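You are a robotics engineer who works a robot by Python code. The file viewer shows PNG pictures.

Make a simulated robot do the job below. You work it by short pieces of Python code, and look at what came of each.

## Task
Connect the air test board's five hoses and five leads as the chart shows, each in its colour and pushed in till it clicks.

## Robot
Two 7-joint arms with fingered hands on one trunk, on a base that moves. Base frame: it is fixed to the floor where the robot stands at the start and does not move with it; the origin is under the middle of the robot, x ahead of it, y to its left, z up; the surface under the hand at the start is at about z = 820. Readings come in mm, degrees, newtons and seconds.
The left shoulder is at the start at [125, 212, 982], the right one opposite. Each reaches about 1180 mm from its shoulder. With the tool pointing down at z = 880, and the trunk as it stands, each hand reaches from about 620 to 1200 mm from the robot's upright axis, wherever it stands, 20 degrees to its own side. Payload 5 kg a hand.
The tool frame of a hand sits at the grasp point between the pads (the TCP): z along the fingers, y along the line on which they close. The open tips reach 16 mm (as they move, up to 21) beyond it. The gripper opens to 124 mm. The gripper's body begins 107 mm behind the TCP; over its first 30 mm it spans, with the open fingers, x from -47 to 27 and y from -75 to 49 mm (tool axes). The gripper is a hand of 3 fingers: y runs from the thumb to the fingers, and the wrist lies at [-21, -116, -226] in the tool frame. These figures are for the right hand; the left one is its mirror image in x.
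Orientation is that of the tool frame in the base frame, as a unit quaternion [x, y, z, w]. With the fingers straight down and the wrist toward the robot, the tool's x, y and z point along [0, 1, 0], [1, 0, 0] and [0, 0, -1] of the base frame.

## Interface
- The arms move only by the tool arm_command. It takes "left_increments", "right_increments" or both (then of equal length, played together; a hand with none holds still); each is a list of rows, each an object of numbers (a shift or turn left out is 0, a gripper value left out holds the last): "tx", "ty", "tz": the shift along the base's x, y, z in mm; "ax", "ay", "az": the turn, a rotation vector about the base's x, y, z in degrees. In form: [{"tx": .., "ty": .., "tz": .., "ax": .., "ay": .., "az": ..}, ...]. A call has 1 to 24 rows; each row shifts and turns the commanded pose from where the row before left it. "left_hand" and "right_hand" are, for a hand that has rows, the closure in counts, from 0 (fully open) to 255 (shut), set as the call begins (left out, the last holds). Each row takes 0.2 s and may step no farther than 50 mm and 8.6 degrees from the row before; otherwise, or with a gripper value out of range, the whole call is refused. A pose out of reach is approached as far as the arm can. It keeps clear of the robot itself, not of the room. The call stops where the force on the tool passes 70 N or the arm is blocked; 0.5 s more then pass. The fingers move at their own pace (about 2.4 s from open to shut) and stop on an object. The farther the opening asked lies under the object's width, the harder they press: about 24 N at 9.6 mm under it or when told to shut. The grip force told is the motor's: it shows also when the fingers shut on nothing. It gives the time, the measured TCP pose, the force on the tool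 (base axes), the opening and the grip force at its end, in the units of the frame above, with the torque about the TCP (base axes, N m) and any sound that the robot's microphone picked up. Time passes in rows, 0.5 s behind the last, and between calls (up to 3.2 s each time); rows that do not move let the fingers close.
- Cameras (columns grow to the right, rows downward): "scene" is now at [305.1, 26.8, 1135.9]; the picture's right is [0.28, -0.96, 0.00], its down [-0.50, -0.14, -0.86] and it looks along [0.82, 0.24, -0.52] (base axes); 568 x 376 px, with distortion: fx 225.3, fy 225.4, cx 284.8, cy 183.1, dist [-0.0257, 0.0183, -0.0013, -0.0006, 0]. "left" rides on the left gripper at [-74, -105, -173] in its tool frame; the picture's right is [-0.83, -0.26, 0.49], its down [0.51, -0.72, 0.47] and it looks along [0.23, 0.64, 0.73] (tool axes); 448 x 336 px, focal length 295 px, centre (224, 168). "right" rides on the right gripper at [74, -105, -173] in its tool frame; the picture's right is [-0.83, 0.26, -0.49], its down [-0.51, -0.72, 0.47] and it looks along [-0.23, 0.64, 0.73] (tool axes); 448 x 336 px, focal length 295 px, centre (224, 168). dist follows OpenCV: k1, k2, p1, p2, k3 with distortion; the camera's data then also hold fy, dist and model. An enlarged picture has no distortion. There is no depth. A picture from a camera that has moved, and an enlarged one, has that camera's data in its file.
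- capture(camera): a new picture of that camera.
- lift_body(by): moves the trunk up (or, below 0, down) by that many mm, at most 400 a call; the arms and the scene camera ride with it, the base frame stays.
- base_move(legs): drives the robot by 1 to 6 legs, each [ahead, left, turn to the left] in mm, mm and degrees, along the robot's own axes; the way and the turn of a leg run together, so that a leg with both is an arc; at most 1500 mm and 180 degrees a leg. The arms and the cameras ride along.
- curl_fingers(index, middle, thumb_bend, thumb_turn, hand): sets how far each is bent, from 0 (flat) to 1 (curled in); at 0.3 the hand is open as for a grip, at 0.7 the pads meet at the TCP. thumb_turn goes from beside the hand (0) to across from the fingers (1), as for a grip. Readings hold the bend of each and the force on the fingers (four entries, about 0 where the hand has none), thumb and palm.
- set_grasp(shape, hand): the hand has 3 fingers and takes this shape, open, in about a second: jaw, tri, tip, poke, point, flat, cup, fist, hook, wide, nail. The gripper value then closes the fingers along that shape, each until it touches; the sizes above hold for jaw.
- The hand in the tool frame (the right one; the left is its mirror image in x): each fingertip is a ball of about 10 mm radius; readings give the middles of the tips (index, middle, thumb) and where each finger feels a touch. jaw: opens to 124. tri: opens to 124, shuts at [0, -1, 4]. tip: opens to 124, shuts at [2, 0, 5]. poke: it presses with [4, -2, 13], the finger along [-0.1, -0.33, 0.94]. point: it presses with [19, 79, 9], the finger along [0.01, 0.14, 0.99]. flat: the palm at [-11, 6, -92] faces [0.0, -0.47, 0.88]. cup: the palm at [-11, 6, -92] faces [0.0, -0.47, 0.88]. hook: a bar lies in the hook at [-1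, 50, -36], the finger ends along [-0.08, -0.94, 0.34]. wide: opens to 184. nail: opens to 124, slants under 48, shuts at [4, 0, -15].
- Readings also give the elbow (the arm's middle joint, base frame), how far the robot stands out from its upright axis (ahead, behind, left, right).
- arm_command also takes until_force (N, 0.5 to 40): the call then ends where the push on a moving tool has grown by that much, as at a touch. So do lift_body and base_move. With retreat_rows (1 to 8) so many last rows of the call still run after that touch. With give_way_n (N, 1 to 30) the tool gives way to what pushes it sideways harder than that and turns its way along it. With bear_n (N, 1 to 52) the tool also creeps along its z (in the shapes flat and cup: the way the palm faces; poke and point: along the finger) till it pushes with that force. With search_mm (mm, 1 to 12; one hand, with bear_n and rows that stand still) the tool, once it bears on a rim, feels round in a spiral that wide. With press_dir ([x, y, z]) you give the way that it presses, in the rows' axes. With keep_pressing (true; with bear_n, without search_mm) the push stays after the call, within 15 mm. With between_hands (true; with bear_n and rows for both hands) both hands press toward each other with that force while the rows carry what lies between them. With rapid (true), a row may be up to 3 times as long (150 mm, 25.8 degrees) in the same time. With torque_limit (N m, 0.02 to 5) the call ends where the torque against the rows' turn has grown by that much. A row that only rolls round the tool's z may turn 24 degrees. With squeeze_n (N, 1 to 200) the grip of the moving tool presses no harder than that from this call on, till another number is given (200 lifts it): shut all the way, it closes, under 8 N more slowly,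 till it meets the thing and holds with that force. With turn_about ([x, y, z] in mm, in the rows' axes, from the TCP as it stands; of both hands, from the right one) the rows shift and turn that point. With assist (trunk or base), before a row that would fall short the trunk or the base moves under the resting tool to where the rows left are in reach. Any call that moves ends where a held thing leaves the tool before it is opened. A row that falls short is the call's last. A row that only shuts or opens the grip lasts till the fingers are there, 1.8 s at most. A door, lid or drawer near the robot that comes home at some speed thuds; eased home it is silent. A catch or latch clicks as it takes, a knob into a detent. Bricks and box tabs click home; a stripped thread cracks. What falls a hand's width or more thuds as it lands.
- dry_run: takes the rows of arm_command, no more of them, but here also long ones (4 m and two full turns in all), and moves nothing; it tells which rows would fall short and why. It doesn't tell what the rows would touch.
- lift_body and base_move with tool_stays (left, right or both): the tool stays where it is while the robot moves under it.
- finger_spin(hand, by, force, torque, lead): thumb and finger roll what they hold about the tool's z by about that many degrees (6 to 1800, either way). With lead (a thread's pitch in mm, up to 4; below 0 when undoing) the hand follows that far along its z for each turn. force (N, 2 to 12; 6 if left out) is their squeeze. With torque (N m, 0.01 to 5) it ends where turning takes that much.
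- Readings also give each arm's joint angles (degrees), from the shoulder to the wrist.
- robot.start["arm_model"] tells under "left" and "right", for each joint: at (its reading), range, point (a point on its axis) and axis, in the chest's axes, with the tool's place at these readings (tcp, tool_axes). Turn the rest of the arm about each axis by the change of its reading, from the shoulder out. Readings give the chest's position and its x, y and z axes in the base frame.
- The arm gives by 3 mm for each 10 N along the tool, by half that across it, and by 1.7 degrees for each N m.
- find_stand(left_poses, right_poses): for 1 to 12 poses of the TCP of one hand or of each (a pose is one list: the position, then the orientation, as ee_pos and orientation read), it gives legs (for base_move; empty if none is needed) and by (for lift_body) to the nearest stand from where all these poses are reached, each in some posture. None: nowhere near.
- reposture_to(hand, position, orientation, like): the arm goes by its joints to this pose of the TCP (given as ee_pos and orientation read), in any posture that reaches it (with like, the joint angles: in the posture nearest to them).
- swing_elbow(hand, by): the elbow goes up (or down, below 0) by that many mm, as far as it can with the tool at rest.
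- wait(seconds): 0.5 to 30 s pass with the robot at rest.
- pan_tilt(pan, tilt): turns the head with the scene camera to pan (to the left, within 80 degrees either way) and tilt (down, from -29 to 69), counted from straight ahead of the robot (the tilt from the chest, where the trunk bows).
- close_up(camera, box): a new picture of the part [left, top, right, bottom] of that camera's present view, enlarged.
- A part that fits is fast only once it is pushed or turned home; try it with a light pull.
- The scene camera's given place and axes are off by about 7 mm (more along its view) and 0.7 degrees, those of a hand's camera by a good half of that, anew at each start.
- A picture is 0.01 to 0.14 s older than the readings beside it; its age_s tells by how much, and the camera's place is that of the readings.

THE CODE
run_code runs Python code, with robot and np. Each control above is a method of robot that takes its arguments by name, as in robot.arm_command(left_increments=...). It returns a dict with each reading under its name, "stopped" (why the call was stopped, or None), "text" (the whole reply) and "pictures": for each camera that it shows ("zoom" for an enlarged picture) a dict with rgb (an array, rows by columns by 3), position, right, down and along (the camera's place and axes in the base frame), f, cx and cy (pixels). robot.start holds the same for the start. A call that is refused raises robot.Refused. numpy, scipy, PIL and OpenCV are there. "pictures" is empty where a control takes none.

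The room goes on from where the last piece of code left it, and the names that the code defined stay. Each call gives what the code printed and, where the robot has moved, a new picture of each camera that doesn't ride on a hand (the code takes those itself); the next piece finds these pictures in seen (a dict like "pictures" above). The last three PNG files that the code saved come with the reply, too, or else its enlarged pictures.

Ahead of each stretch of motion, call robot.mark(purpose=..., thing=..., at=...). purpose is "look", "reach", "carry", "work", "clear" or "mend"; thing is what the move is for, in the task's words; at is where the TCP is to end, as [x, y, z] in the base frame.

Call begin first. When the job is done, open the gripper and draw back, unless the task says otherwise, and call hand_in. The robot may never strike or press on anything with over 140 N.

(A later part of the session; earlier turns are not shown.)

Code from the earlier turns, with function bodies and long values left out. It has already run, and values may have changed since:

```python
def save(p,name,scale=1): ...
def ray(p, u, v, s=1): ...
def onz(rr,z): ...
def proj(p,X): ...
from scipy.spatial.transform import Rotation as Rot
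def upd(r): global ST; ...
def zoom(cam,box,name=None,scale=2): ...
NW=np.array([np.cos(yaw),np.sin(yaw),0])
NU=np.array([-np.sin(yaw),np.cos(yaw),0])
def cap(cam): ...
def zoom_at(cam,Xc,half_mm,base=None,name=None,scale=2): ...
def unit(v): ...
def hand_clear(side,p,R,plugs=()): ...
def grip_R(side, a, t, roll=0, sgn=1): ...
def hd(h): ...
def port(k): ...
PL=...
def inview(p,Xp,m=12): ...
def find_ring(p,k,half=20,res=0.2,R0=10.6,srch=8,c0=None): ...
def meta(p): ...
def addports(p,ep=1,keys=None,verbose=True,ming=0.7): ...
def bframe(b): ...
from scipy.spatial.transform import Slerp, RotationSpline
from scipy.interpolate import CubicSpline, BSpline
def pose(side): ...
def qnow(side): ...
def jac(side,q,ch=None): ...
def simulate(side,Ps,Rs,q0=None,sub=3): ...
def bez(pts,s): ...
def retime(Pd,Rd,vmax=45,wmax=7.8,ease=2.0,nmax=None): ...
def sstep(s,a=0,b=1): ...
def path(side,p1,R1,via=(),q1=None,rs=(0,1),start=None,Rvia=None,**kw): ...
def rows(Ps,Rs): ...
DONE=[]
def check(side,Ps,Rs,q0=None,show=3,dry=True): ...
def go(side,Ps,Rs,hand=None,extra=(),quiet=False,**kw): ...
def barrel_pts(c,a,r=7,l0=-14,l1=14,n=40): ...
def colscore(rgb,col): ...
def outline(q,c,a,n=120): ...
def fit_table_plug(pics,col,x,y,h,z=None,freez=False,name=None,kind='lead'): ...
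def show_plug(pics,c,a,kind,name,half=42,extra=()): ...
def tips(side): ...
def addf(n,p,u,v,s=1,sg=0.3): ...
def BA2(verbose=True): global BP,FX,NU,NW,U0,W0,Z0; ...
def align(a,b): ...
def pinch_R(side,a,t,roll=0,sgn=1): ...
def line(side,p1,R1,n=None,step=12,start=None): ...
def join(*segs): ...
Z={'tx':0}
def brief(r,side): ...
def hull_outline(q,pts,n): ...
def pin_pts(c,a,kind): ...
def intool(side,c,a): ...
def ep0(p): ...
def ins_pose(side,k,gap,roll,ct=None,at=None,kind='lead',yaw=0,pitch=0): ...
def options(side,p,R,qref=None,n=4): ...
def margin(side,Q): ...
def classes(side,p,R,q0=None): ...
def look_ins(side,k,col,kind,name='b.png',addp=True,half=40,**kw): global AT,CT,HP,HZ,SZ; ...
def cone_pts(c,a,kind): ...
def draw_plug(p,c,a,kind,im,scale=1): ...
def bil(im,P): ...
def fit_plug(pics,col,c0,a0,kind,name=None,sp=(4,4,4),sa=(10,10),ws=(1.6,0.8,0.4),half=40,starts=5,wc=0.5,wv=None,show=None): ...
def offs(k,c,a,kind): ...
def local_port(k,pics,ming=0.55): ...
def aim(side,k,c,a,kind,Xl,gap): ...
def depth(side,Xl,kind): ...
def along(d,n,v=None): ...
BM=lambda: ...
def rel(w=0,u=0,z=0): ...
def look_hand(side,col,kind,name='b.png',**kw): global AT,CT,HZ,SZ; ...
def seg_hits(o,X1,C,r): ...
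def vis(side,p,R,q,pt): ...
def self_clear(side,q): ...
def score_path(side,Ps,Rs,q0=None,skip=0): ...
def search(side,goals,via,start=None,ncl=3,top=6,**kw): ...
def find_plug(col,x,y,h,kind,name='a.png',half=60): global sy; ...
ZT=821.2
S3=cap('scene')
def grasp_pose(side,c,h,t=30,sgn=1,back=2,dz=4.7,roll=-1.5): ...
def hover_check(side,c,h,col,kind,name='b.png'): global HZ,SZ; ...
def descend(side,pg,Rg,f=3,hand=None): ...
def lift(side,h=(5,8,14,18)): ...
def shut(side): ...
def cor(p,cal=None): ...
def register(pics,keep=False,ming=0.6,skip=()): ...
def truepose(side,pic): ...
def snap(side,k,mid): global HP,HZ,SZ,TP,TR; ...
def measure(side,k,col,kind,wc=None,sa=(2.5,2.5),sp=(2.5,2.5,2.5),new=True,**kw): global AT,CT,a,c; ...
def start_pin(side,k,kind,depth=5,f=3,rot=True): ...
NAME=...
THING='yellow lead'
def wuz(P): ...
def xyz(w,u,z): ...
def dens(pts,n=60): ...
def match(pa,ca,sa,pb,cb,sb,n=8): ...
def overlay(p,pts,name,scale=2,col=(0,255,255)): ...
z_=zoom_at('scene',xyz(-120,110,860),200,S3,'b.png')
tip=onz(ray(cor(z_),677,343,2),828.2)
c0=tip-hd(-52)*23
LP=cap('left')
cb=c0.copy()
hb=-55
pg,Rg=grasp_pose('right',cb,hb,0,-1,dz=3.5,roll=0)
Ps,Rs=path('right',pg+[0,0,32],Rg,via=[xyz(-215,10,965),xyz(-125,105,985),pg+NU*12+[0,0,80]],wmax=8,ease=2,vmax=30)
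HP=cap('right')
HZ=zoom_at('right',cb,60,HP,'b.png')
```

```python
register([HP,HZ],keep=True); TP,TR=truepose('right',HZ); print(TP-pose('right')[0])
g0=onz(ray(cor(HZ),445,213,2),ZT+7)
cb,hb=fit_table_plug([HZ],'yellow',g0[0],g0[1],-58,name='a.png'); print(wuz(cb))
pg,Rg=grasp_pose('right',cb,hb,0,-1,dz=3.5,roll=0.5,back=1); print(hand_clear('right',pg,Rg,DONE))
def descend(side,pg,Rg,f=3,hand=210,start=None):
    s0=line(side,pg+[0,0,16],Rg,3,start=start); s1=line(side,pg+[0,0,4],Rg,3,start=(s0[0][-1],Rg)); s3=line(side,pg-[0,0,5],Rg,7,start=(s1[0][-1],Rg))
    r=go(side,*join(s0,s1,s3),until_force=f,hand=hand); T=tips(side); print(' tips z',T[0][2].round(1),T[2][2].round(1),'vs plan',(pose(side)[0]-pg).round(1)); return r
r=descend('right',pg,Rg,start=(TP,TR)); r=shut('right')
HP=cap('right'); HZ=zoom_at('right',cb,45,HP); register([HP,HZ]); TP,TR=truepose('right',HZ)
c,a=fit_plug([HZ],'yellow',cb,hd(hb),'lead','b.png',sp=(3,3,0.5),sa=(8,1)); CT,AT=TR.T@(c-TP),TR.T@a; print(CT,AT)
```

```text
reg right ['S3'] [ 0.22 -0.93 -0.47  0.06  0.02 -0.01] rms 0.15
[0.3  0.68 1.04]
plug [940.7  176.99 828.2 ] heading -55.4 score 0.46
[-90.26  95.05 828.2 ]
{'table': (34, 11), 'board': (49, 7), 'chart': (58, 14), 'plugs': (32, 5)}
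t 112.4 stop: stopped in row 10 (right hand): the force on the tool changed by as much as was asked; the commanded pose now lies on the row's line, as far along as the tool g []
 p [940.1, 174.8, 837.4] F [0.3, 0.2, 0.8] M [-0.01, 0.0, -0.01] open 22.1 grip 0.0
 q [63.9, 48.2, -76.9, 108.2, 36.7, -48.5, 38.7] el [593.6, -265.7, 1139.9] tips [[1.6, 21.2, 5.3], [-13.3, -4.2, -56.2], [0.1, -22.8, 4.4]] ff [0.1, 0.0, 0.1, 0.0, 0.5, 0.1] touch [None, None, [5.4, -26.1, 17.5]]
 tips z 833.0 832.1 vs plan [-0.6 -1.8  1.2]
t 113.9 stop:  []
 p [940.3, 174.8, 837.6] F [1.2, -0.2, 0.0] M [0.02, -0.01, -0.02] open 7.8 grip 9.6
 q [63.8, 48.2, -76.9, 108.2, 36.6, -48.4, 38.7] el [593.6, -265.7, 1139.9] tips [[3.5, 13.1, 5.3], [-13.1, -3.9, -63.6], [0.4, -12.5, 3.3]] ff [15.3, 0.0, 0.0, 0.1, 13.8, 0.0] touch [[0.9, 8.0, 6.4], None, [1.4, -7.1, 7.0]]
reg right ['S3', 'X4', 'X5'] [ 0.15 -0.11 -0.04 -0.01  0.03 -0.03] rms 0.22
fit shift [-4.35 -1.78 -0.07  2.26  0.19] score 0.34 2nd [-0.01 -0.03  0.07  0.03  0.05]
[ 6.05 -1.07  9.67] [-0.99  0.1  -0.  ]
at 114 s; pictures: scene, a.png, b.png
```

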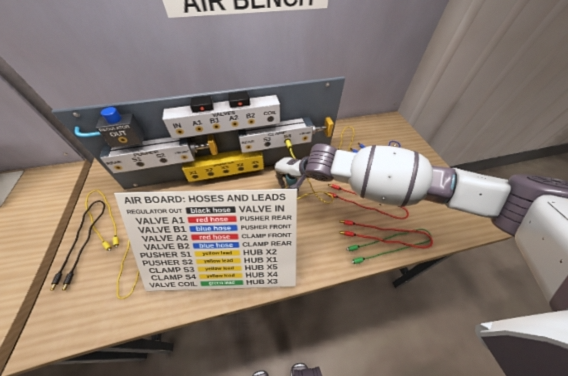

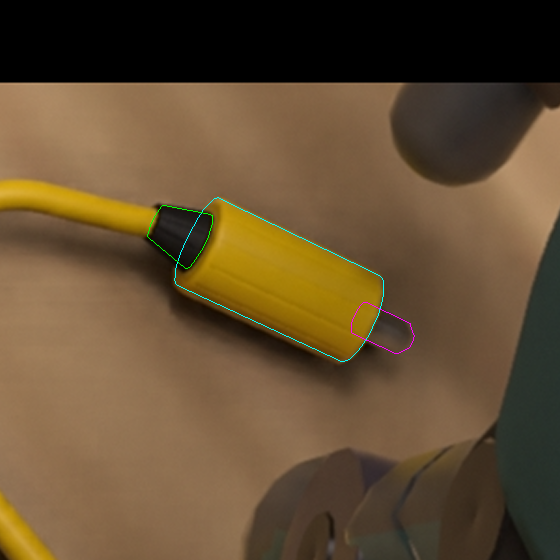

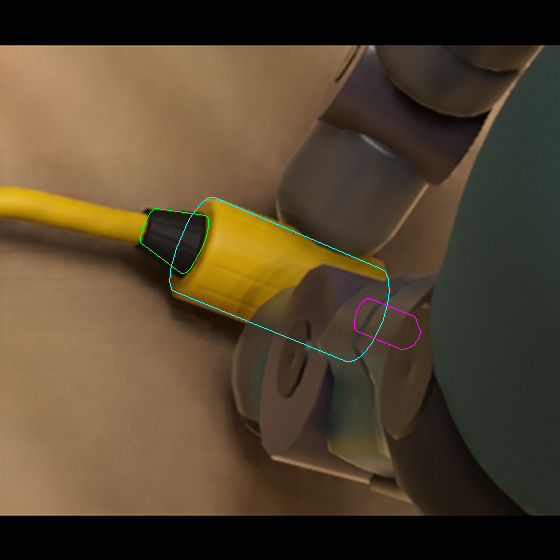

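```python
def about(p,R,ctr,rv,shift=(0,0,0)):
    dR=Rot.from_rotvec(np.radians(rv)).as_matrix(); return ctr+dR@(p-ctr)+np.array(shift),dR@R
p,R=pose('right'); G=p+R@np.array([2,0,4.5])
p1,R1=about(p,R,G,[0,0,45],BM()@[-15,0,2.2]); G1=p1+R1@np.array([2,0,4.5]); a1=R1@AT; ax=unit(np.cross(a1,[0,0,1]))
p2,R2=about(p1,R1,G1,ax*30); print((R2@[0,0,1])@a1)
pm,Rm=about(p,R,G,[0,0,22],BM()@[-7,0,3])
Ps,Rs=join(line('right',pm,Rm,3),line('right',p1,R1,3,start=(pm,Rm)),line('right',p2,R2,7,start=(p1,R1))); Q=check('right',Ps,Rs,show=3)
robot.mark(purpose='carry',thing='yellow lead',at=list(p2.round()))
r=go('right',Ps,Rs,extra=[Z])
HP=cap('right'); HZ=zoom_at('right',G1,45,HP); register([HP,HZ]); TP,TR=truepose('right',HZ)
c,a=fit_plug([HZ],'yellow',G1-[0,0,5]-a1*4,unit(a1+[0,0,0.1]),'lead','b.png',sp=(3,2,2),sa=(6,12)); CT,AT=TR.T@(c-TP),TR.T@a; print(CT,AT,c,a)
```

```text
0.4968012950529742
rows 13 max err 0.0
0 [940, 175, 838] [64, 48, -77, 108, 37, -48, 39] el [594, -264, 1139] arm 100 {'t': (35, 11), 'b': (48, 7), 'c': (57, 14), 'p': (31, 5)}
3 [934, 175, 841] [72, 50, -85, 104, 63, -37, 5] el [611, -273, 1179] arm 138 {'t': (38, 11), 'b': (54, 7), 'c': (76, 14), 'p': (32, 5)}
6 [926, 175, 840] [75, 48, -87, 97, 92, -41, -38] el [629, -262, 1189] arm 133 {'t': (37, 11), 'b': (64, 7), 'c': (122, 14), 'p': (33, 3)}
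9 [925, 175, 840] [74, 51, -88, 105, 72, -32, -28] el [610, -280, 1190] arm 140 {'t': (35, 11), 'b': (80, 13), 'c': (106, 14), 'p': (58, 5)}
12 [924, 175, 840] [67, 53, -84, 110, 46, -29, -15] el [581, -290, 1166] arm 121 {'t': (32, 11), 'b': (89, 13), 'c': (88, 16), 'p': (80, 5)}
13 [924, 175, 840] [63, 53, -81, 112, 37, -29, -12] el [568, -292, 1153] arm 117 {'t': (31, 11), 'b': (92, 13), 'c': (81, 16), 'p': (87, 5)}
every row is in reach
t 117.3 stop:  []
 p [922.9, 176.9, 841.3] F [-0.6, 1.4, 2.2] M [-0.01, 0.01, -0.05] open 5.0 grip 5.3
 q [63.5, 53.0, -81.6, 112.1, 36.4, -29.7, -11.2] el [569.3, -293.0, 1150.8] tips [[4.0, 11.0, 6.0], [-12.4, -3.7, -62.7], [1.1, -11.4, 3.7]] ff [2.9, 0.0, 0.1, 0.1, 3.1, 0.0] touch [[4.9, 4.6, 9.1], None, [3.6, -5.0, 8.4]]
reg right [] [0. 0. 0. 0. 0. 0.] 
fit shift [ -1.23  -1.28   0.16   0.25 -10.15] score 0.30 2nd [-3.55 -0.37  1.02  6.21 -6.2 ]
[ 8.1  -3.85  7.67] [-0.82  0.07  0.56] [919.11 174.73 830.34] [ 0.99 -0.14 -0.07]
at 117 s; pictures: scene, b.png
```

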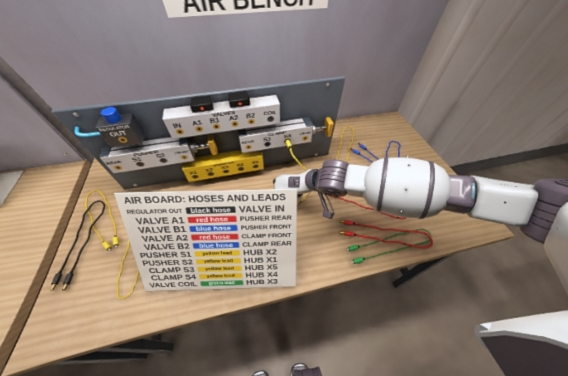

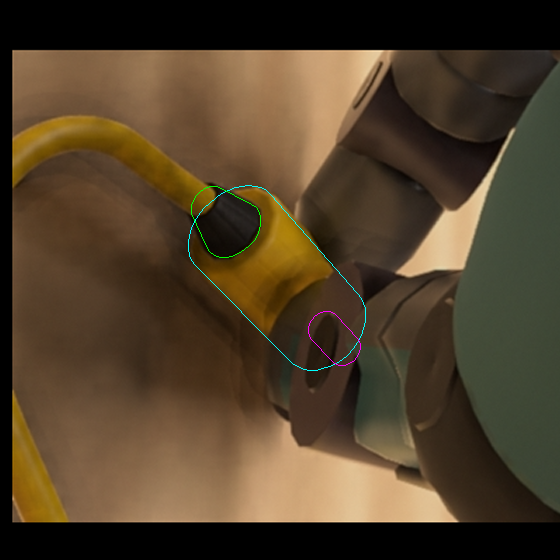

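```python
z_=zoom_at('scene',[880,60,840],170,S3,'a.png'); save(HP,'b.png',2)
```

```text
at 117 s; pictures: a.png, b.png
```

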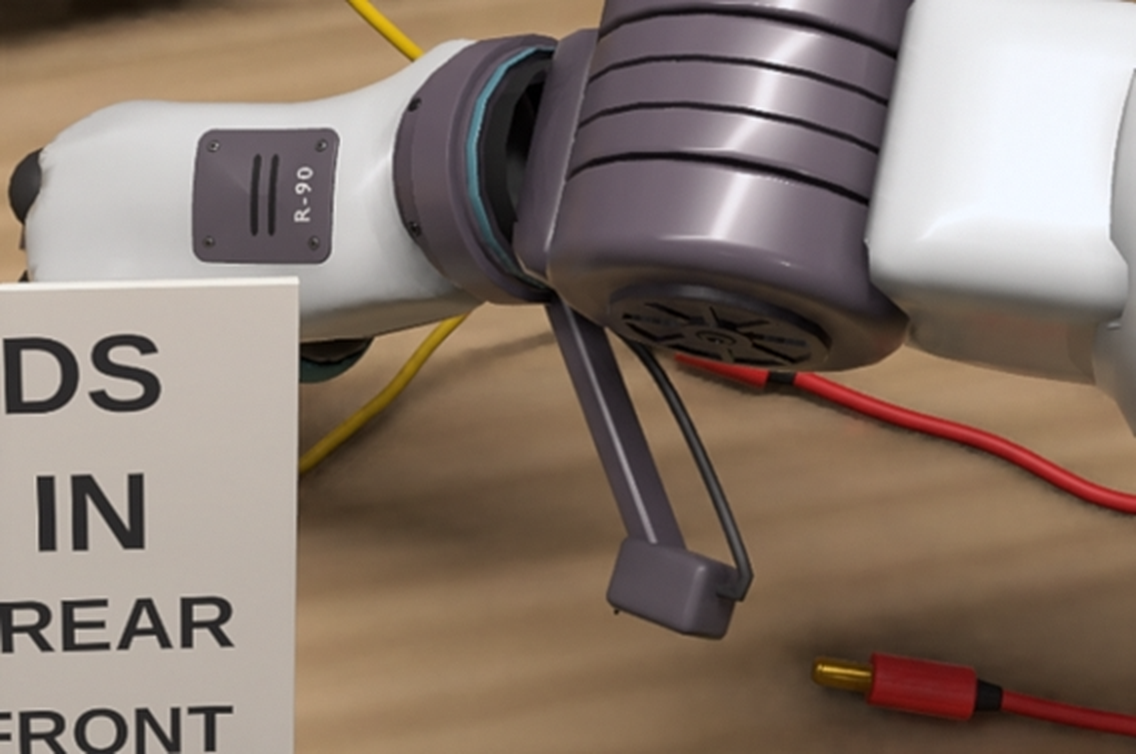

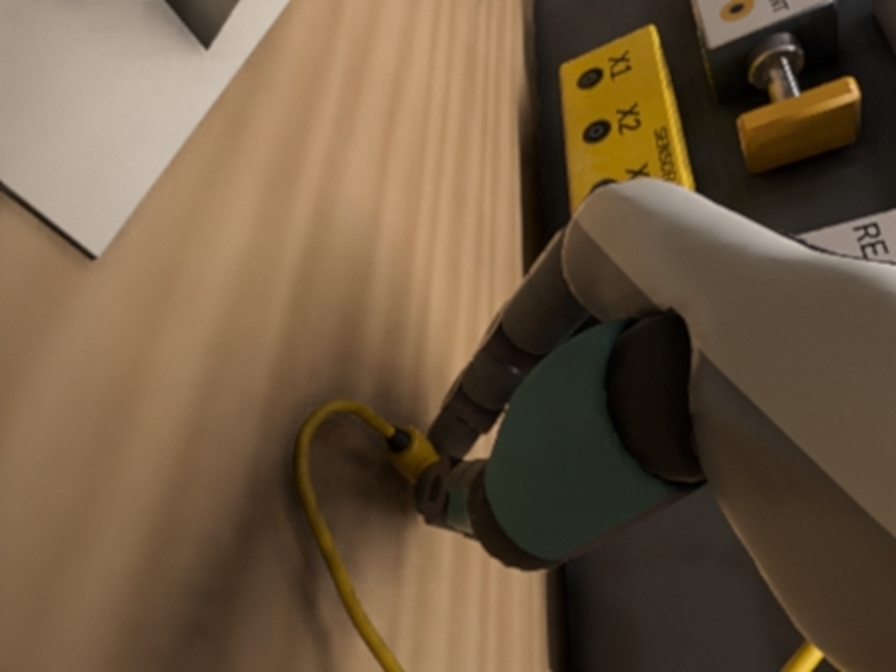

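```python
c,a=fit_plug([HZ],'yellow',np.r_[c[:2]+[1.5,0],ZT+7],hd(-8),'lead','a.png',sp=(3,3,0.3),sa=(8,0.5)); cb=np.r_[c[:2],ZT+7]; hb=np.degrees(np.arctan2(a[1],a[0])); print(cb,hb,tips('right'))
pg,Rg=grasp_pose('right',cb,hb,26,-1,dz=5,roll=0.5,back=2); print(pg-pose('right')[0])
p,R=pose('right')
s0=line('right',p+[0,0,1],R,2); s1=line('right',pg+[0,0,3],Rg,2,start=(s0[0][-1],R)); s3=line('right',pg-[0,0,5],Rg,6,start=(s1[0][-1],Rg))
robot.mark(purpose='mend',thing='yellow lead',at=list(pg.round()))
r=go('right',*join(s0,s1,s3),until_force=3,hand=208); print(tips('right'))
HZ=zoom_at('right',cb,45); c,a=fit_plug([HZ],'yellow',cb,hd(hb),'lead','b.png',sp=(3,3,0.3),sa=(8,0.5)); T=tips('right'); print((c-(T[0]+T[2])/2)@np.c_[hd(hb),hd(hb+90),[0,0,1]])
```

```text
fit shift [ 2.47  1.4   0.15 -4.11 -0.1 ] score 0.27 2nd [ 0.03  0.08 -0.05  0.13 -0.13]
[923.26 175.77 828.2 ] -12.109963269740676 [array([924.87, 188.32, 835.08]), array([901.18, 172.52, 901.37]), array([921.42, 165.93, 836.58])]
[-2.44 -0.77 -3.49]
t 120.5 stop: stopped in row 8 (right hand): the force on the tool changed by as much as was asked; the commanded pose now lies on the row's line, as far along as the tool go []
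 p [920.0, 173.6, 837.9] F [0.1, -0.3, 1.3] M [0.0, 0.01, 0.0] open 24.0 grip 0.1
 q [64.9, 52.4, -82.2, 111.6, 40.1, -32.6, -10.8] el [577.5, -289.4, 1158.2] tips [[2.1, 20.9, 4.6], [-13.3, -3.5, -56.5], [0.1, -22.2, 4.1]] ff [0.1, 0.1, 0.0, 0.1, 1.0, 0.0] touch [None, None, [4.1, -26.7, 16.0]]
[array([925.42, 194.06, 834.13]), array([905.51, 170.14, 894.11]), array([916.22, 151.93, 832.83])]
fit shift [-3.45  0.28  0.06  1.95 -0.23] score 0.49 2nd [ 0.02  0.   -0.03  0.11  0.05]
[-1.66  3.51 -5.22]
at 121 s; pictures: scene, a.png, b.png
```

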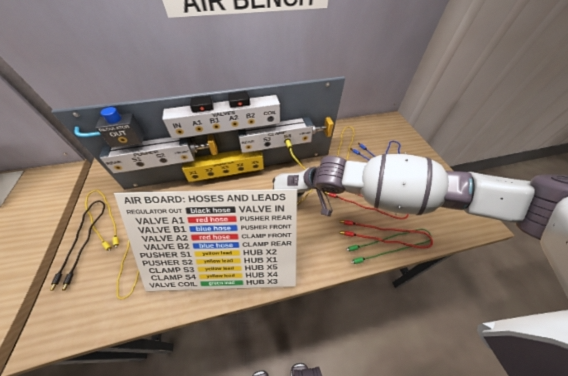

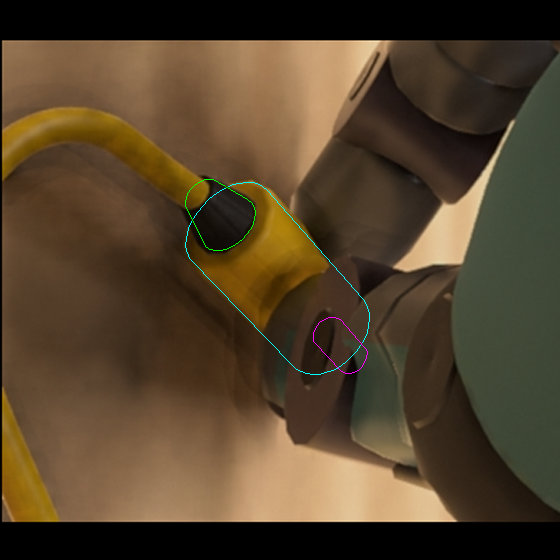

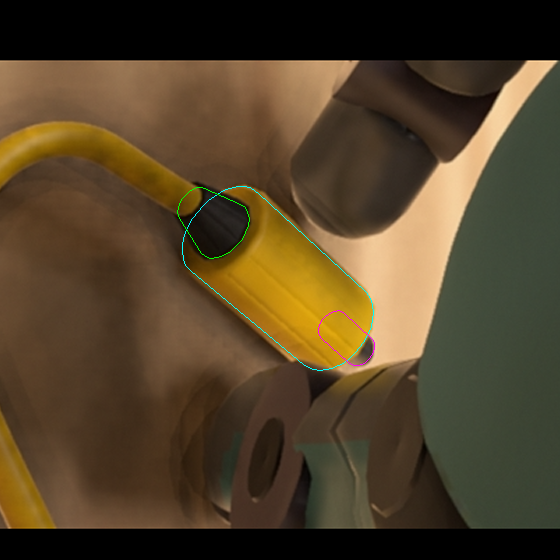

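```python
d=hd(hb)*(-3.5)+hd(hb+90)*3.0
r=upd(robot.arm_command(right_increments=[{'tx':d[0],'ty':d[1],'tz':0.0}])); r=shut('right')
robot.mark(purpose='carry',thing='yellow lead',at=[892,10,850])
r=lift('right',(4,6,10,14))
p,R=pose('right'); HZ=zoom_at('right',p,45); SZ=zoom_at('scene',p,50,S3)
c,a=fit_plug([HZ],'yellow',p+R@[3,0,10],R@unit([-0.9,0.1,0.44]),'lead','b.png',sp=(3,1,1.5),sa=(3,4)); CT,AT=intool('right',c,a)
print(PL['r2a'],PL['r2b']); rp=zoom_at('scene',[900,0,828],50,S3,'a.png')
```

```text
t 122.7 stop:  []
 p [918.3, 177.9, 838.1] F [-0.1, -0.2, 1.1] M [0.04, 0.02, 0.0] open 9.9 grip 24.2
 q [64.5, 52.2, -81.9, 111.9, 39.5, -33.0, -10.2] el [578.0, -289.5, 1152.0] tips [[3.3, 12.2, 4.2], [-12.7, -4.9, -63.1], [0.3, -13.2, 3.9]] ff [19.0, 0.1, 0.0, 0.0, 18.3, 0.1] touch [[4.3, 5.4, 7.3], None, [2.0, -6.7, 6.0]]
t 124.0 stop:  []
 p [919.3, 178.8, 872.1] F [-0.4, 0.4, -0.4] M [0.01, -0.05, 0.0] open 8.2 grip 23.7
 q [66.7, 53.3, -81.2, 114.7, 42.0, -35.4, -10.4] el [577.6, -296.7, 1168.6] tips [[2.6, 12.3, 5.3], [-12.7, -2.5, -71.4], [0.3, -13.2, 3.9]] ff [17.6, 0.0, 0.0, 0.1, 16.7, 0.0] touch [[3.7, 6.1, 7.1], None, [1.5, -7.5, 5.7]]
fit shift [ 0.41 -1.19 -1.36  0.65  1.52] score 0.31 2nd [ 0.19  0.08 -0.19 -0.05 -0.17]
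in tool: c [ 3.09 -1.23 11.38] a [-0.9   0.11  0.41] tilt 24.6 yaw 6.4
('right', 892, 10, 58) ('right', 925, -13, 58)
at 124 s; pictures: scene, b.png, a.png
```

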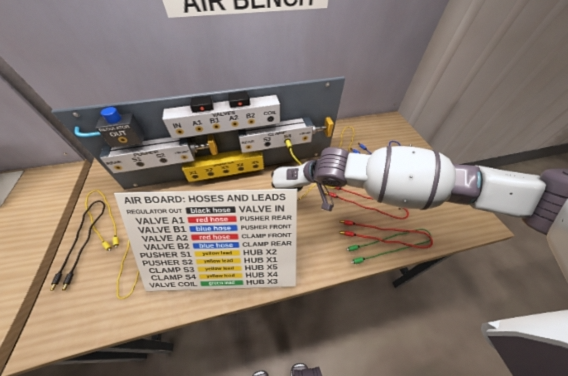

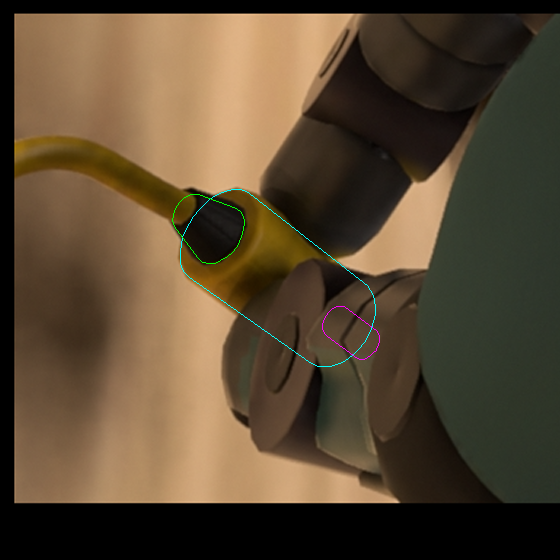

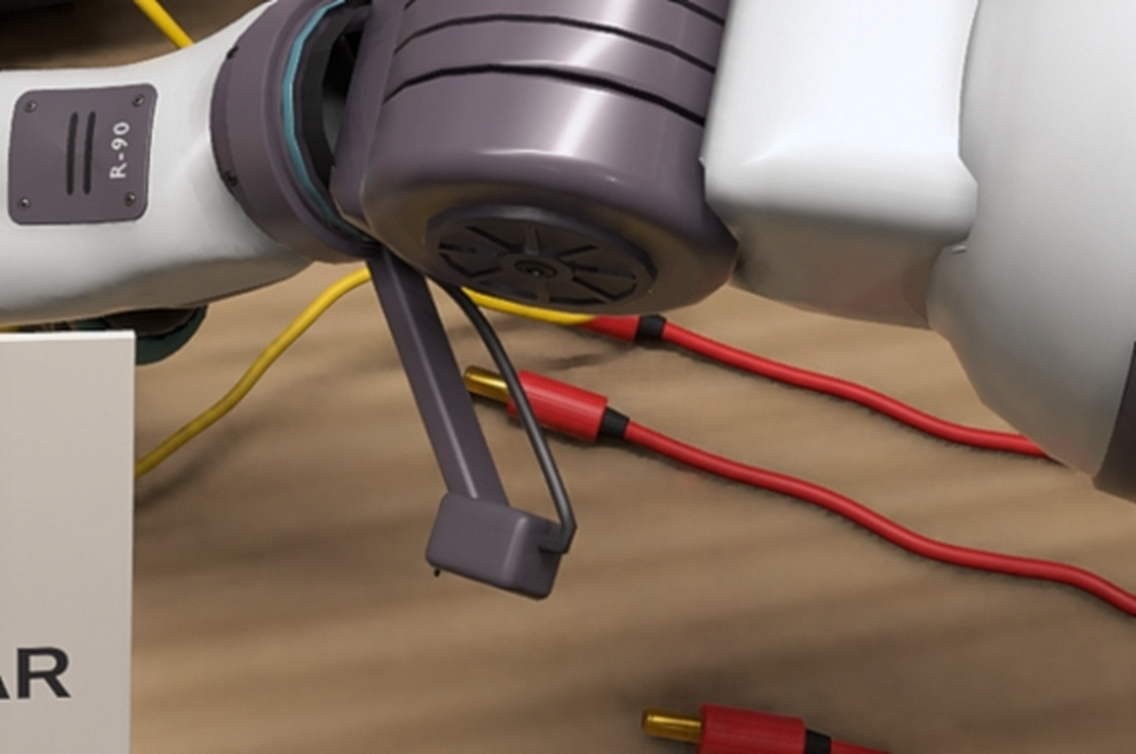

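```python
AT=unit([-np.cos(np.radians(25.5)),0.105,np.sin(np.radians(25.5))])
res=search('right',{ro:ins_pose('right','X4',9,ro) for ro in (0,10,20,30)},lambda p1:[xyz(-105,170,895),p1-NW*35],top=4,ncl=1,vmax=30)
RL=grip_R('left',hd(0),26,0,-1); pL=np.array([905,715,1000.])
resL=search('left',{'h':(pL,RL)},[[850,800,1130]],top=3,ncl=2,vmax=30)
```

```text
0 J16 10 like [72, 38, -81, 99, 72, -29, -39] {'n': 7, 'err': 0.0, 'mend': 45, 'mmin': 30, 'cl': 31, 'clend': 31, 'self': 59, 'dq': 8, 'tot': 50, 'q': [77, 38, -89, 99, 73, -24, -36]}
1 J17 10 like None {'n': 7, 'err': 0.0, 'mend': 45, 'mmin': 30, 'cl': 31, 'clend': 31, 'self': 60, 'dq': 10, 'tot': 51, 'q': [78, 38, -89, 99, 73, -24, -36]}
2 J19 0 like None {'n': 8, 'err': 0.0, 'mend': 44, 'mmin': 29, 'cl': 29, 'clend': 29, 'self': 54, 'dq': 6, 'tot': 41, 'q': [78, 35, -87, 100, 62, -36, -29]}
3 J19 0 like [74, 35, -82, 100, 61, -39, -31] {'n': 8, 'err': 0.0, 'mend': 44, 'mmin': 30, 'cl': 29, 'clend': 29, 'self': 54, 'dq': 6, 'tot': 41, 'q': [78, 35, -87, 100, 62, -36, -29]}
0 J82 h like None {'n': 13, 'err': 0.0, 'mend': 28, 'mmin': 13, 'cl': 72, 'clend': 73, 'self': -26, 'dq': 8, 'tot': 109, 'q': [24, 47, 8, 104, 84, -87, -86]}
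1 J86 h like [24, 46, 8, 104, 83, -88, -86] {'n': 13, 'err': 0.0, 'mend': 29, 'mmin': 13, 'cl': 72, 'clend': 73, 'self': -28, 'dq': 9, 'tot': 106, 'q': [24, 48, 7, 104, 85, -86, -86]}
2 J93 h like [-28, 116, 6, 104, -11, 29, 48] {'n': 18, 'err': 0.4, 'mend': 11, 'mmin': 6, 'cl': 73, 'clend': 73, 'self': 46, 'dq': 37, 'tot': 309, 'q': [-55, 100, 48, 104, 130, -39, -102]}
at 124 s; pictures: none, as the robot has not moved
```

```python
pL=np.array([905,712,892.])
resL=search('left',{'h':(pL,RL)},[[850,800,1100],[895,730,960]],top=2,ncl=1,vmax=35,rs=(0.15,1)); Q=check('left',*resL[0][4:6],show=2)
print([round(self_clear('left',q)) for q in Q])
Q=check('right',*res[0][4:6],show=1)
```

```text
0 J42 h like None {'n': 15, 'err': 0.0, 'mend': 38, 'mmin': 13, 'cl': 60, 'clend': 75, 'self': -4, 'dq': 10, 'tot': 131, 'q': [19, 46, 3, 99, 83, -77, -94]}
1 J56 h like [19, 41, 7, 99, 79, -82, -95] {'n': 15, 'err': 0.0, 'mend': 38, 'mmin': 13, 'cl': 57, 'clend': 75, 'self': -11, 'dq': 10, 'tot': 127, 'q': [19, 46, 2, 99, 83, -77, -94]}
rows 15 max err 0.0
0 [813, 842, 1270] [29, 63, 27, 116, 69, -103, 13] el [407, 927, 1166] arm 276 {'t': (469, 12), 'b': (219, 12), 'c': (313, 11), 'p': (745, 12)}
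2 [824, 829, 1222] [25, 60, 26, 118, 65, -101, 12] el [401, 913, 1134] arm 245 {'t': (421, 12), 'b': (180, 12), 'c': (272, 11), 'p': (713, 12)}
4 [839, 810, 1159] [20, 55, 25, 119, 62, -94, 3] el [387, 892, 1094] arm 205 {'t': (357, 11), 'b': (142, 12), 'c': (227, 11), 'p': (666, 12)}
6 [855, 789, 1098] [16, 51, 23, 118, 64, -86, -13] el [370, 873, 1063] arm 173 {'t': (294, 11), 'b': (115, 8), 'c': (184, 12), 'p': (616, 8)}
8 [870, 766, 1038] [14, 48, 19, 115, 67, -79, -31] el [360, 858, 1043] arm 153 {'t': (232, 11), 'b': (92, 7), 'c': (139, 8), 'p': (569, 8)}
10 [885, 745, 984] [14, 47, 14, 111, 72, -75, -51] el [361, 848, 1032] arm 142 {'t': (178, 11), 'b': (61, 13), 'c': (115, 6), 'p': (533, 8)}
12 [896, 727, 938] [15, 46, 9, 106, 77, -74, -70] el [370, 842, 1026] arm 137 {'t': (132, 11), 'b': (62, 13), 'c': (112, 6), 'p': (513, 8)}
14 [904, 714, 900] [18, 46, 4, 100, 82, -76, -89] el [385, 838, 1025] arm 135 {'t': (95, 12), 'b': (71, 13), 'c': (118, 6), 'p': (502, 7)}
15 [905, 712, 892] [19, 46, 3, 99, 83, -77, -94] el [389, 837, 1025] arm 135 {'t': (85, 12), 'b': (75, 17), 'c': (120, 8), 'p': (500, 7)}
every row is in reach
[51, 51, 52, 52, 47, 42, 37, 31, 21, 12, 5, -1, -4, -4, -1, 1]
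rows 7 max err 0.0
0 [919, 179, 872] [67, 53, -81, 115, 42, -35, -10] el [578, -293, 1168] arm 106 {'t': (65, 11), 'b': (91, 13), 'c': (66, 16), 'p': (80, 5)}
1 [920, 194, 876] [68, 52, -82, 114, 43, -36, -11] el [587, -286, 1168] arm 97 {'t': (69, 11), 'b': (88, 13), 'c': (59, 16), 'p': (84, 5)}
2 [923, 221, 883] [69, 50, -82, 113, 46, -36, -13] el [604, -272, 1165] arm 81 {'t': (75, 11), 'b': (85, 13), 'c': (47, 16), 'p': (93, 3)}
3 [928, 249, 888] [70, 47, -83, 112, 48, -35, -14] el [621, -256, 1163] arm 69 {'t': (80, 11), 'b': (79, 13), 'c': (40, 14), 'p': (94, 10)}
4 [937, 276, 891] [72, 44, -84, 110, 51, -34, -17] el [638, -239, 1162] arm 62 {'t': (82, 11), 'b': (69, 13), 'c': (42, 14), 'p': (95, 1)}
5 [950, 302, 893] [73, 42, -85, 106, 56, -31, -21] el [655, -221, 1163] arm 65 {'t': (83, 11), 'b': (59, 13), 'c': (55, 14), 'p': (88, 0)}
6 [969, 323, 894] [76, 39, -87, 102, 64, -27, -28] el [672, -205, 1170] arm 75 {'t': (82, 11), 'b': (43, 17), 'c': (77, 14), 'p': (72, 0)}
7 [983, 328, 894] [77, 38, -88, 99, 73, -24, -36] el [681, -198, 1176] arm 85 {'t': (81, 11), 'b': (31, 17), 'c': (95, 14), 'p': (59, 0)}
every row is in reach
at 124 s; pictures: scene
```

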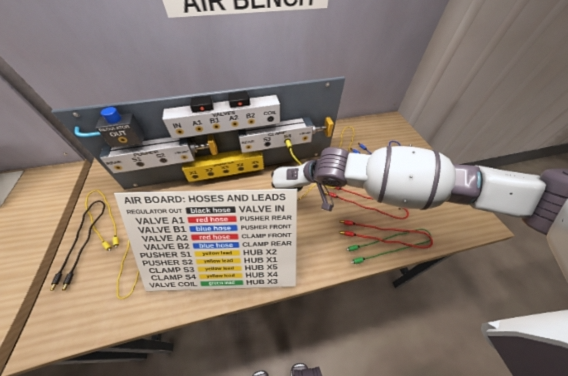

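```python
robot.mark(purpose='carry',thing='yellow lead',at=list(res[0][4][-1].round()))
r=upd(robot.set_grasp(shape='tip',hand='left'))
def resamp(Ps,Rs,n):
    t=np.linspace(0,len(Ps)-1,n+1); i=np.arange(len(Ps)); return CubicSpline(i,Ps)(t),Slerp(i,Rot.from_matrix(Rs))(t).as_matrix()
def go2(L,R,lh=None,rh=None,**kw):
    n=max(len(L[0]),len(R[0]))-1; a={'left_increments':rows(*resamp(*L,n)),'right_increments':rows(*resamp(*R,n))}
    if lh is not None: a['left_hand']=lh
    if rh is not None: a['right_hand']=rh
    r=upd(robot.arm_command(**a,**kw)); brief(r,'left'); brief(r,'right'); return r
r=go2(resL[0][4:6],res[0][4:6],lh=170)
LP=cap('left'); save(LP,'a.png',2); LZ=zoom_at('left',port('X4')-NW*15,45,LP,'b.png'); HP=cap('right'); save(HP,'c.png',2)
```

```text
t 128.4 stop:  []
 p [904.6, 711.1, 890.4] F [0.6, -1.0, 0.4] M [-0.01, 0.01, 0.0] open 40.4 grip 0.1
 q [18.4, 47.8, 1.1, 99.2, 84.2, -74.9, -93.7] el [387.1, 848.0, 1036.4] tips [[-1.8, 30.0, 5.0], [12.7, -4.3, -57.0], [-0.4, -30.7, 2.4]] ff [0.0, 0.0, 0.1, 0.1, 0.0, 0.0] touch None
t 128.4 stop:  []
 p [981.6, 327.2, 894.2] F [1.1, -0.4, -0.4] M [0.04, 0.03, 0.0] open 8.2 grip 23.7
 q [77.0, 38.2, -88.0, 99.0, 72.7, -24.9, -35.9] el [679.3, -195.7, 1177.0] tips [[2.6, 12.3, 5.3], [-12.7, -2.5, -71.4], [0.3, -13.2, 3.9]] ff [17.4, 0.0, 0.0, 0.1, 17.0, 0.1] touch [[4.2, 5.8, 7.3], None, [3.6, -7.3, 5.8]]
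at 128 s; pictures: scene, a.png, b.png, c.png
```

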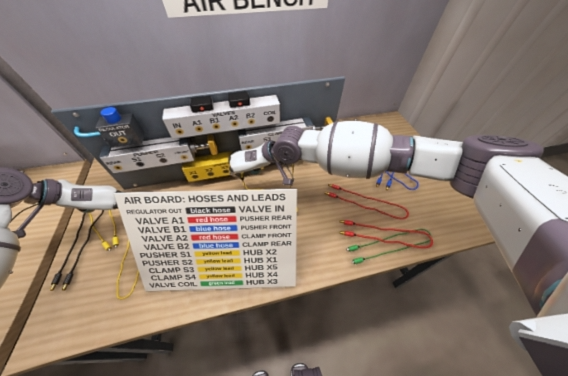

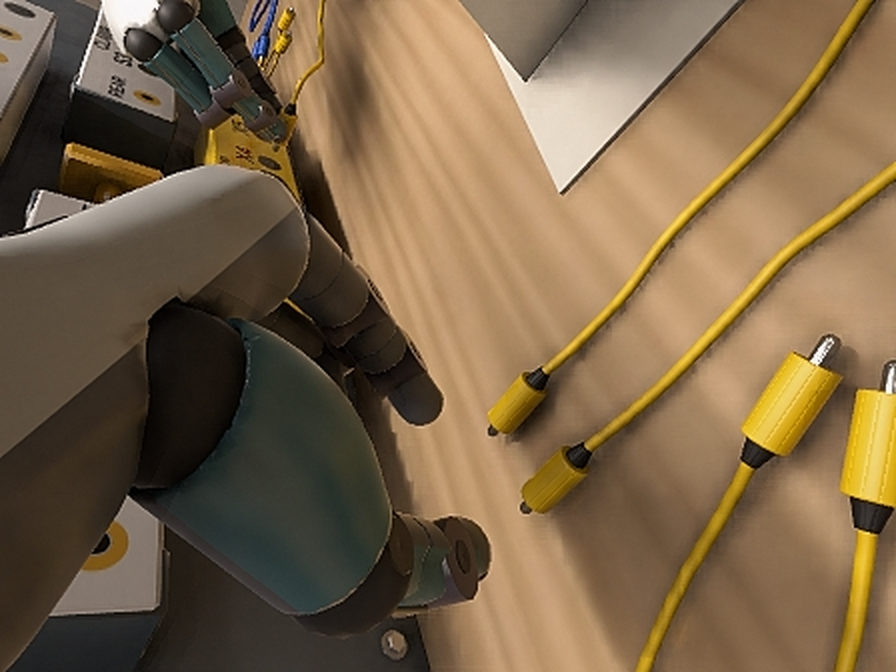

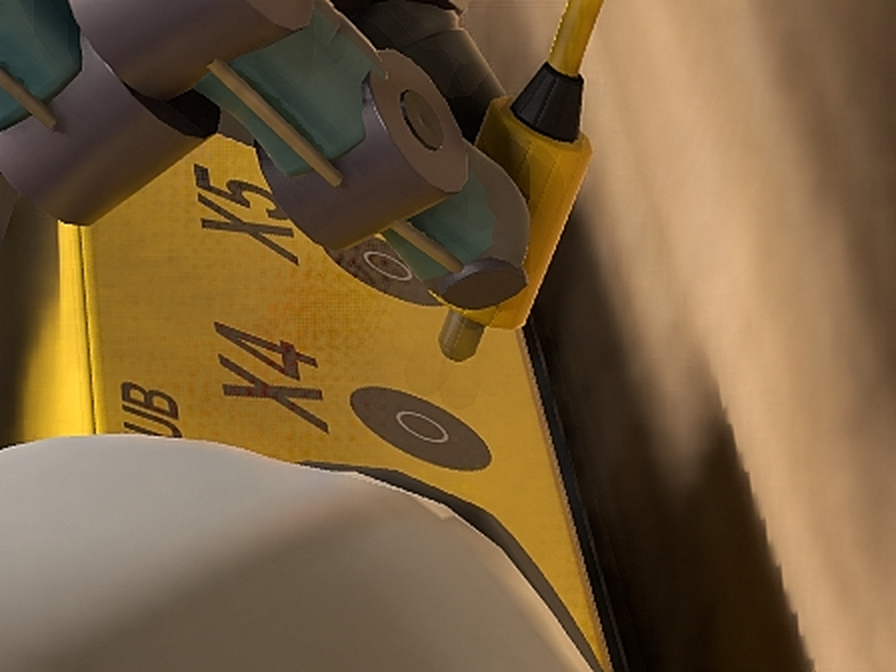

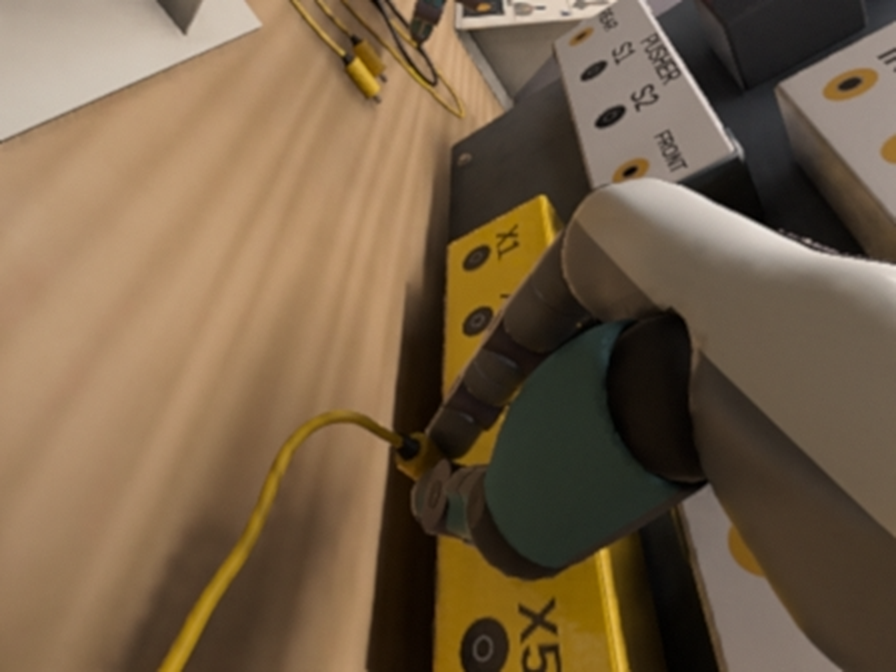

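```python
import inspect
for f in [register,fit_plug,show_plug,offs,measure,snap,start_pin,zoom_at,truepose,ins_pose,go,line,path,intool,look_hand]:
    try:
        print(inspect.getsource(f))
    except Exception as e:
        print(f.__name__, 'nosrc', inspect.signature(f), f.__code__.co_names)
print(pose('right'), CT, AT)
```

```text
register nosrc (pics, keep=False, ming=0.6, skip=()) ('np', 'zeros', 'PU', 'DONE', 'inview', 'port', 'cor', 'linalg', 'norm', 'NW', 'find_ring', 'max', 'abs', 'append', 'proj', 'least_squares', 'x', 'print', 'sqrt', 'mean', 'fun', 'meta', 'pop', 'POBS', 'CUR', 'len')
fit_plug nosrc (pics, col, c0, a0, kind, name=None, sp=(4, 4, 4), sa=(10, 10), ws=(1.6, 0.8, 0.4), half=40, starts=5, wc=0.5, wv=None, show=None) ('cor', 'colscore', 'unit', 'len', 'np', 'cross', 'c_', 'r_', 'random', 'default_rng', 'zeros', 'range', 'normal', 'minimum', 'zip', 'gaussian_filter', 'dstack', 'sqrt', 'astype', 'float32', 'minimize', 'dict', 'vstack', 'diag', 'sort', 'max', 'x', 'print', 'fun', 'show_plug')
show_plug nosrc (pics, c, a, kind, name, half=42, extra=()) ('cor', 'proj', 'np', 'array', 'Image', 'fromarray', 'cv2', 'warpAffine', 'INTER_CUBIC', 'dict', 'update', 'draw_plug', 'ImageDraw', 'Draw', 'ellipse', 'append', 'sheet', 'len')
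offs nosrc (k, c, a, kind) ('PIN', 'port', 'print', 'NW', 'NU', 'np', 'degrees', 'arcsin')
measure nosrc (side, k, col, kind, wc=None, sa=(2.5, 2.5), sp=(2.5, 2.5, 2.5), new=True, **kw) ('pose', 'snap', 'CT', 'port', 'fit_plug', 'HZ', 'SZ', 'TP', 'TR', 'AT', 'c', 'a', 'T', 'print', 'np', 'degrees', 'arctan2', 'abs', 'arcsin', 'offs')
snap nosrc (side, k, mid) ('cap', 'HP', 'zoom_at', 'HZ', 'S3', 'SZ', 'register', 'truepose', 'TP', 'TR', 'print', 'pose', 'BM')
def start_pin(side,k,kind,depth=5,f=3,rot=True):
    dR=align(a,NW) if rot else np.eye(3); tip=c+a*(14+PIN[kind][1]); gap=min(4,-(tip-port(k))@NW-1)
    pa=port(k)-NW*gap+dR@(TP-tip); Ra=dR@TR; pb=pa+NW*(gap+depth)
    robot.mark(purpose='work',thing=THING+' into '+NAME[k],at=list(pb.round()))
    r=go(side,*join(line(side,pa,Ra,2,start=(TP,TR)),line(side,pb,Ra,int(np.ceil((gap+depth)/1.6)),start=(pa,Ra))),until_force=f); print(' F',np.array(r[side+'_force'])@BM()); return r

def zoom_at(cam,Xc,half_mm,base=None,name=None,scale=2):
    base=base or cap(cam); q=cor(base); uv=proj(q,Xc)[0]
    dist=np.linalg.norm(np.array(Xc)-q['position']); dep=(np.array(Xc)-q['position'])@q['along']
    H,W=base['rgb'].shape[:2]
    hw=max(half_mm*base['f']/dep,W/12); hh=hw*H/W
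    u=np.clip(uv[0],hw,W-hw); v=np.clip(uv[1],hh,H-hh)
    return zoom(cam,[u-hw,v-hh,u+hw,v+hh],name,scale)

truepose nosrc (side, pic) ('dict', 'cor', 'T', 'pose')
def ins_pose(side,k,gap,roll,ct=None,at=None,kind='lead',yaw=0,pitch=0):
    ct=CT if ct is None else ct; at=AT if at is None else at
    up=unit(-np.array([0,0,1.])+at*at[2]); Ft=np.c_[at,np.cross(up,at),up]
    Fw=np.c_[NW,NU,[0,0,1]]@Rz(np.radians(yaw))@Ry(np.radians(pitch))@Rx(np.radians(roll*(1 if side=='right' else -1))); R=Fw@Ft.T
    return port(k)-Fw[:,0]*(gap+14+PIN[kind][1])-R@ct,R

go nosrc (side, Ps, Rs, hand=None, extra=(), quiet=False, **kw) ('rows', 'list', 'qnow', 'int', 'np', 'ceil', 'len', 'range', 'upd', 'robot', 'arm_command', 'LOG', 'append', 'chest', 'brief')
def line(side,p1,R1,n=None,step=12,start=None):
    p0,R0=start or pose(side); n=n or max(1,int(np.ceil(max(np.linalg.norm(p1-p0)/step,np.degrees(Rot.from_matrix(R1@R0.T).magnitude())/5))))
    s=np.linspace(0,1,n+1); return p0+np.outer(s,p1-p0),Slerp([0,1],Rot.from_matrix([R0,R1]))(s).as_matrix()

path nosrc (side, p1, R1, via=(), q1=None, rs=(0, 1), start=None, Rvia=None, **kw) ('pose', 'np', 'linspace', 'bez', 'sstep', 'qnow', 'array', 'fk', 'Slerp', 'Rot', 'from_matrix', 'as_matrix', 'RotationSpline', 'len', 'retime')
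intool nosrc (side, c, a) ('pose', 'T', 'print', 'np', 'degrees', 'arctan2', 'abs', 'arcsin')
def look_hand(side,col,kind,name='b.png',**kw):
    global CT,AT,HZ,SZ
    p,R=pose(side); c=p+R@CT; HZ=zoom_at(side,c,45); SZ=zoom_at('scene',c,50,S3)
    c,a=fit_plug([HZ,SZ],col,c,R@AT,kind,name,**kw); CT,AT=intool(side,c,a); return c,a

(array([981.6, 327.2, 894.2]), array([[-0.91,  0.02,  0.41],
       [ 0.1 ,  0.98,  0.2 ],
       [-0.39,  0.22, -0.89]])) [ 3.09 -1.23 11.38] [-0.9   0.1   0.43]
at 128 s; pictures: none, as the robot has not moved
```

```python
LP=cap('left'); HP=cap('right')
p,R=pose('right'); c=p+R@CT; a=R@AT
LZ=zoom_at('left',(c+port('X4'))/2,45,LP); HZ=zoom_at('right',c,50,HP)
register([LP,LZ]); register([HP,HZ])
TP,TR=truepose('right',HP); print(TP-p)
c,a=fit_plug([LZ,HZ],'yellow',TP+TR@CT,TR@AT,'lead','b.png',sp=(3,3,3),sa=(6,6))
offs('X4',c,a,'lead'); print(TR.T@(c-TP),TR.T@a)
save(LZ,'a.png'); save(HP,'c.png')
```

```text
reg left ['PR', 'X4'] [-0.46  0.19 -0.63  0.04 -0.08 -0.02] rms 0.11
reg right ['X5'] [-0.32 -0.94  0.48  0.06 -0.02  0.01] rms 0.15
[-0.69  1.13 -0.11]
fit shift [-0.54 -0.11  0.37  0.5  -1.01] score 0.37 2nd [-0.06  0.14  0.02  0.14  0.31]
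tip-port: w -12.11 u 0.44 z -0.30 axis yaw 0.6 pitch -1.3
[ 3.4  -1.31 10.81] [-0.89  0.11  0.45]
at 128 s; pictures: b.png, a.png, c.png
```

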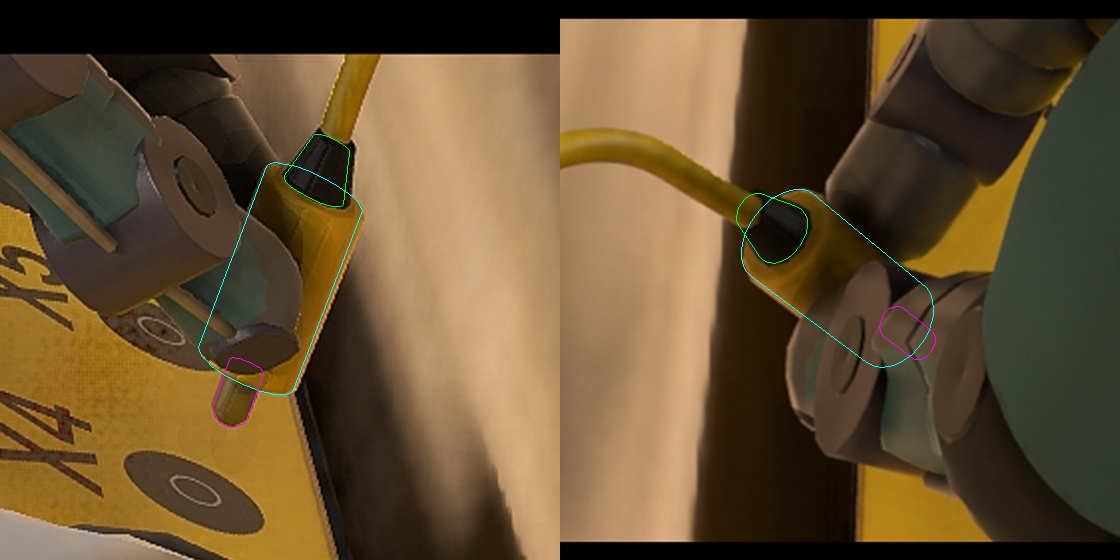

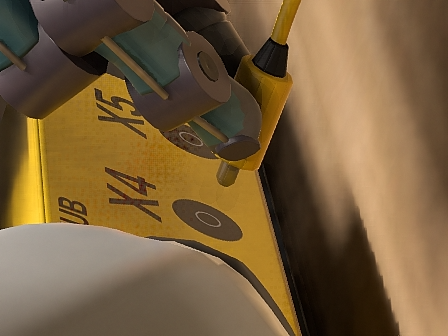

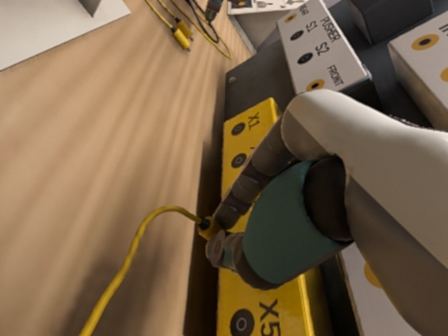

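```python
print(THING, NAME['X4'])
r=start_pin('right','X4','lead',depth=6,f=4)
print(r['text'])
def meas2(side,other,k,col,kind,sp=(3,3,3),sa=(4,4),name='b.png',**kw):
    global LP,HP,LZ,HZ,TP,TR,c,a,CT,AT
    LP=cap(other); HP=cap(side)
    p,R=pose(side); c=p+R@CT
    LZ=zoom_at(other,(c+port(k))/2,45,LP); HZ=zoom_at(side,c,50,HP)
    register([LP,LZ]); register([HP,HZ])
    TP,TR=truepose(side,HP); print('true-read',TP-p)
    c,a=fit_plug([LZ,HZ],col,TP+TR@CT,TR@AT,kind,name,sp=sp,sa=sa,**kw)
    offs(k,c,a,kind); CT,AT=TR.T@(c-TP),TR.T@a; print('CT',CT,'AT',AT)
CT,AT=TR.T@(c-TP),TR.T@a
meas2('right','left','X4','yellow','lead')
```

```text
yellow lead HUB X4
t 130.9 stop: stopped in row 9 (right hand): the force on the tool changed by as much as was asked; the commanded pose now lies on the row's line, as far along as the tool go []
 p [996.3, 329.2, 893.8] F [-1.6, 1.9, -1.0] M [0.03, 0.01, 0.0] open 8.2 grip 24.4
 q [77.0, 37.4, -87.7, 97.4, 71.8, -24.3, -36.4] el [685.1, -191.0, 1173.7] tips [[2.6, 12.3, 5.3], [-12.7, -2.5, -71.4], [0.9, -12.8, 3.5]] ff [18.7, 0.0, 0.0, 0.0, 16.6, 0.1] touch [[4.4, 6.1, 6.7], None, [4.0, -6.3, 5.8]]
 F [-1.42  2.04 -1.  ]
clock: 130.9
left_ee_pos: [904.7, 711.3, 891.5]
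left_orientation: [0.974, 0.002, 0.227, 0.0]
left_force: [-0.2, 0.5, -0.3]
left_moment: [-0.04, 0.02, 0.01]
left_opening: 40.4
left_grip_force: 0.1
left_shape: tip
left_bend: [0.56, 0.93, 0.57, 1.0]
left_finger forces: [0.1, 0.0, 0.0, 0.1, 0.1, 0.0]
left_fingertips: [[-1.8, 30.0, 5.0], [12.7, -4.3, -57.0], [-0.4, -30.7, 2.4]]
left_joint angles: [18.4, 47.8, 1.2, 99.3, 84.2, -75.0, -93.5]
left_elbow: [387.1, 848.0, 1036.4]
right_ee_pos: [996.3, 329.2, 893.8]
right_orientation: [0.033, 0.97, 0.104, 0.219]
right_force: [-1.6, 1.9, -1.0]
right_moment: [0.03, 0.01, 0.0]
right_opening: 8.2
right_grip_force: 24.4
right_shape: tip
right_bend: [0.68, 1.0, 0.67, 1.0]
right_finger forces: [18.7, 0.0, 0.0, 0.0, 16.6, 0.1]
right_fingertips: [[2.6, 12.3, 5.3], [-12.7, -2.5, -71.4], [0.9, -12.8, 3.5]]
right_touch: [[4.4, 6.1, 6.7], -, [4.0, -6.3, 5.8]]
right_joint angles: [77.0, 37.4, -87.7, 97.4, 71.8, -24.3, -36.4]
right_elbow: [685.1, -191.0, 1173.7]
right joints allow a turn about the tool's z of: [200.0, -220.0]
trunk travel left (down, up): [-534.0, 29.0]
robot x, y, heading: [296.5, 282.0, 0.0]
stands out: [719.0, 260.0, 675.0, 553.0]
chest position: [303.6, 281.0, 1356.4]
chest axes: [[0.9725, 0.0004, -0.2329], [-0.0004, 1.0, -0.0002], [0.2329, 0.0003, 0.9725]]
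head pan, tilt: [-8.0, 52.0]
stopped in row 9 (right hand): the force on the tool changed by as much as was asked; the commanded pose now lies on the row's line, as far along as the tool got
reg left ['PR', 'X4'] [-0.6   0.13 -0.72  0.05 -0.09 -0.01] rms 0.11
reg right ['X5'] [-0.14 -0.65  0.32  0.04 -0.01  0.  ] rms 0.10
true-read [-0.42  0.78 -0.  ]
fit shift [-0.59  0.16  0.15 -0.53 -1.8 ] score 0.33 2nd [-0.06 -0.09 -0.   -0.73 -0.26]
tip-port: w 2.65 u 0.37 z -0.56 axis yaw -0.4 pitch -1.7
CT [ 3.89 -1.19 10.43] AT [-0.88  0.09  0.47]
at 131 s; pictures: scene, b.png
```

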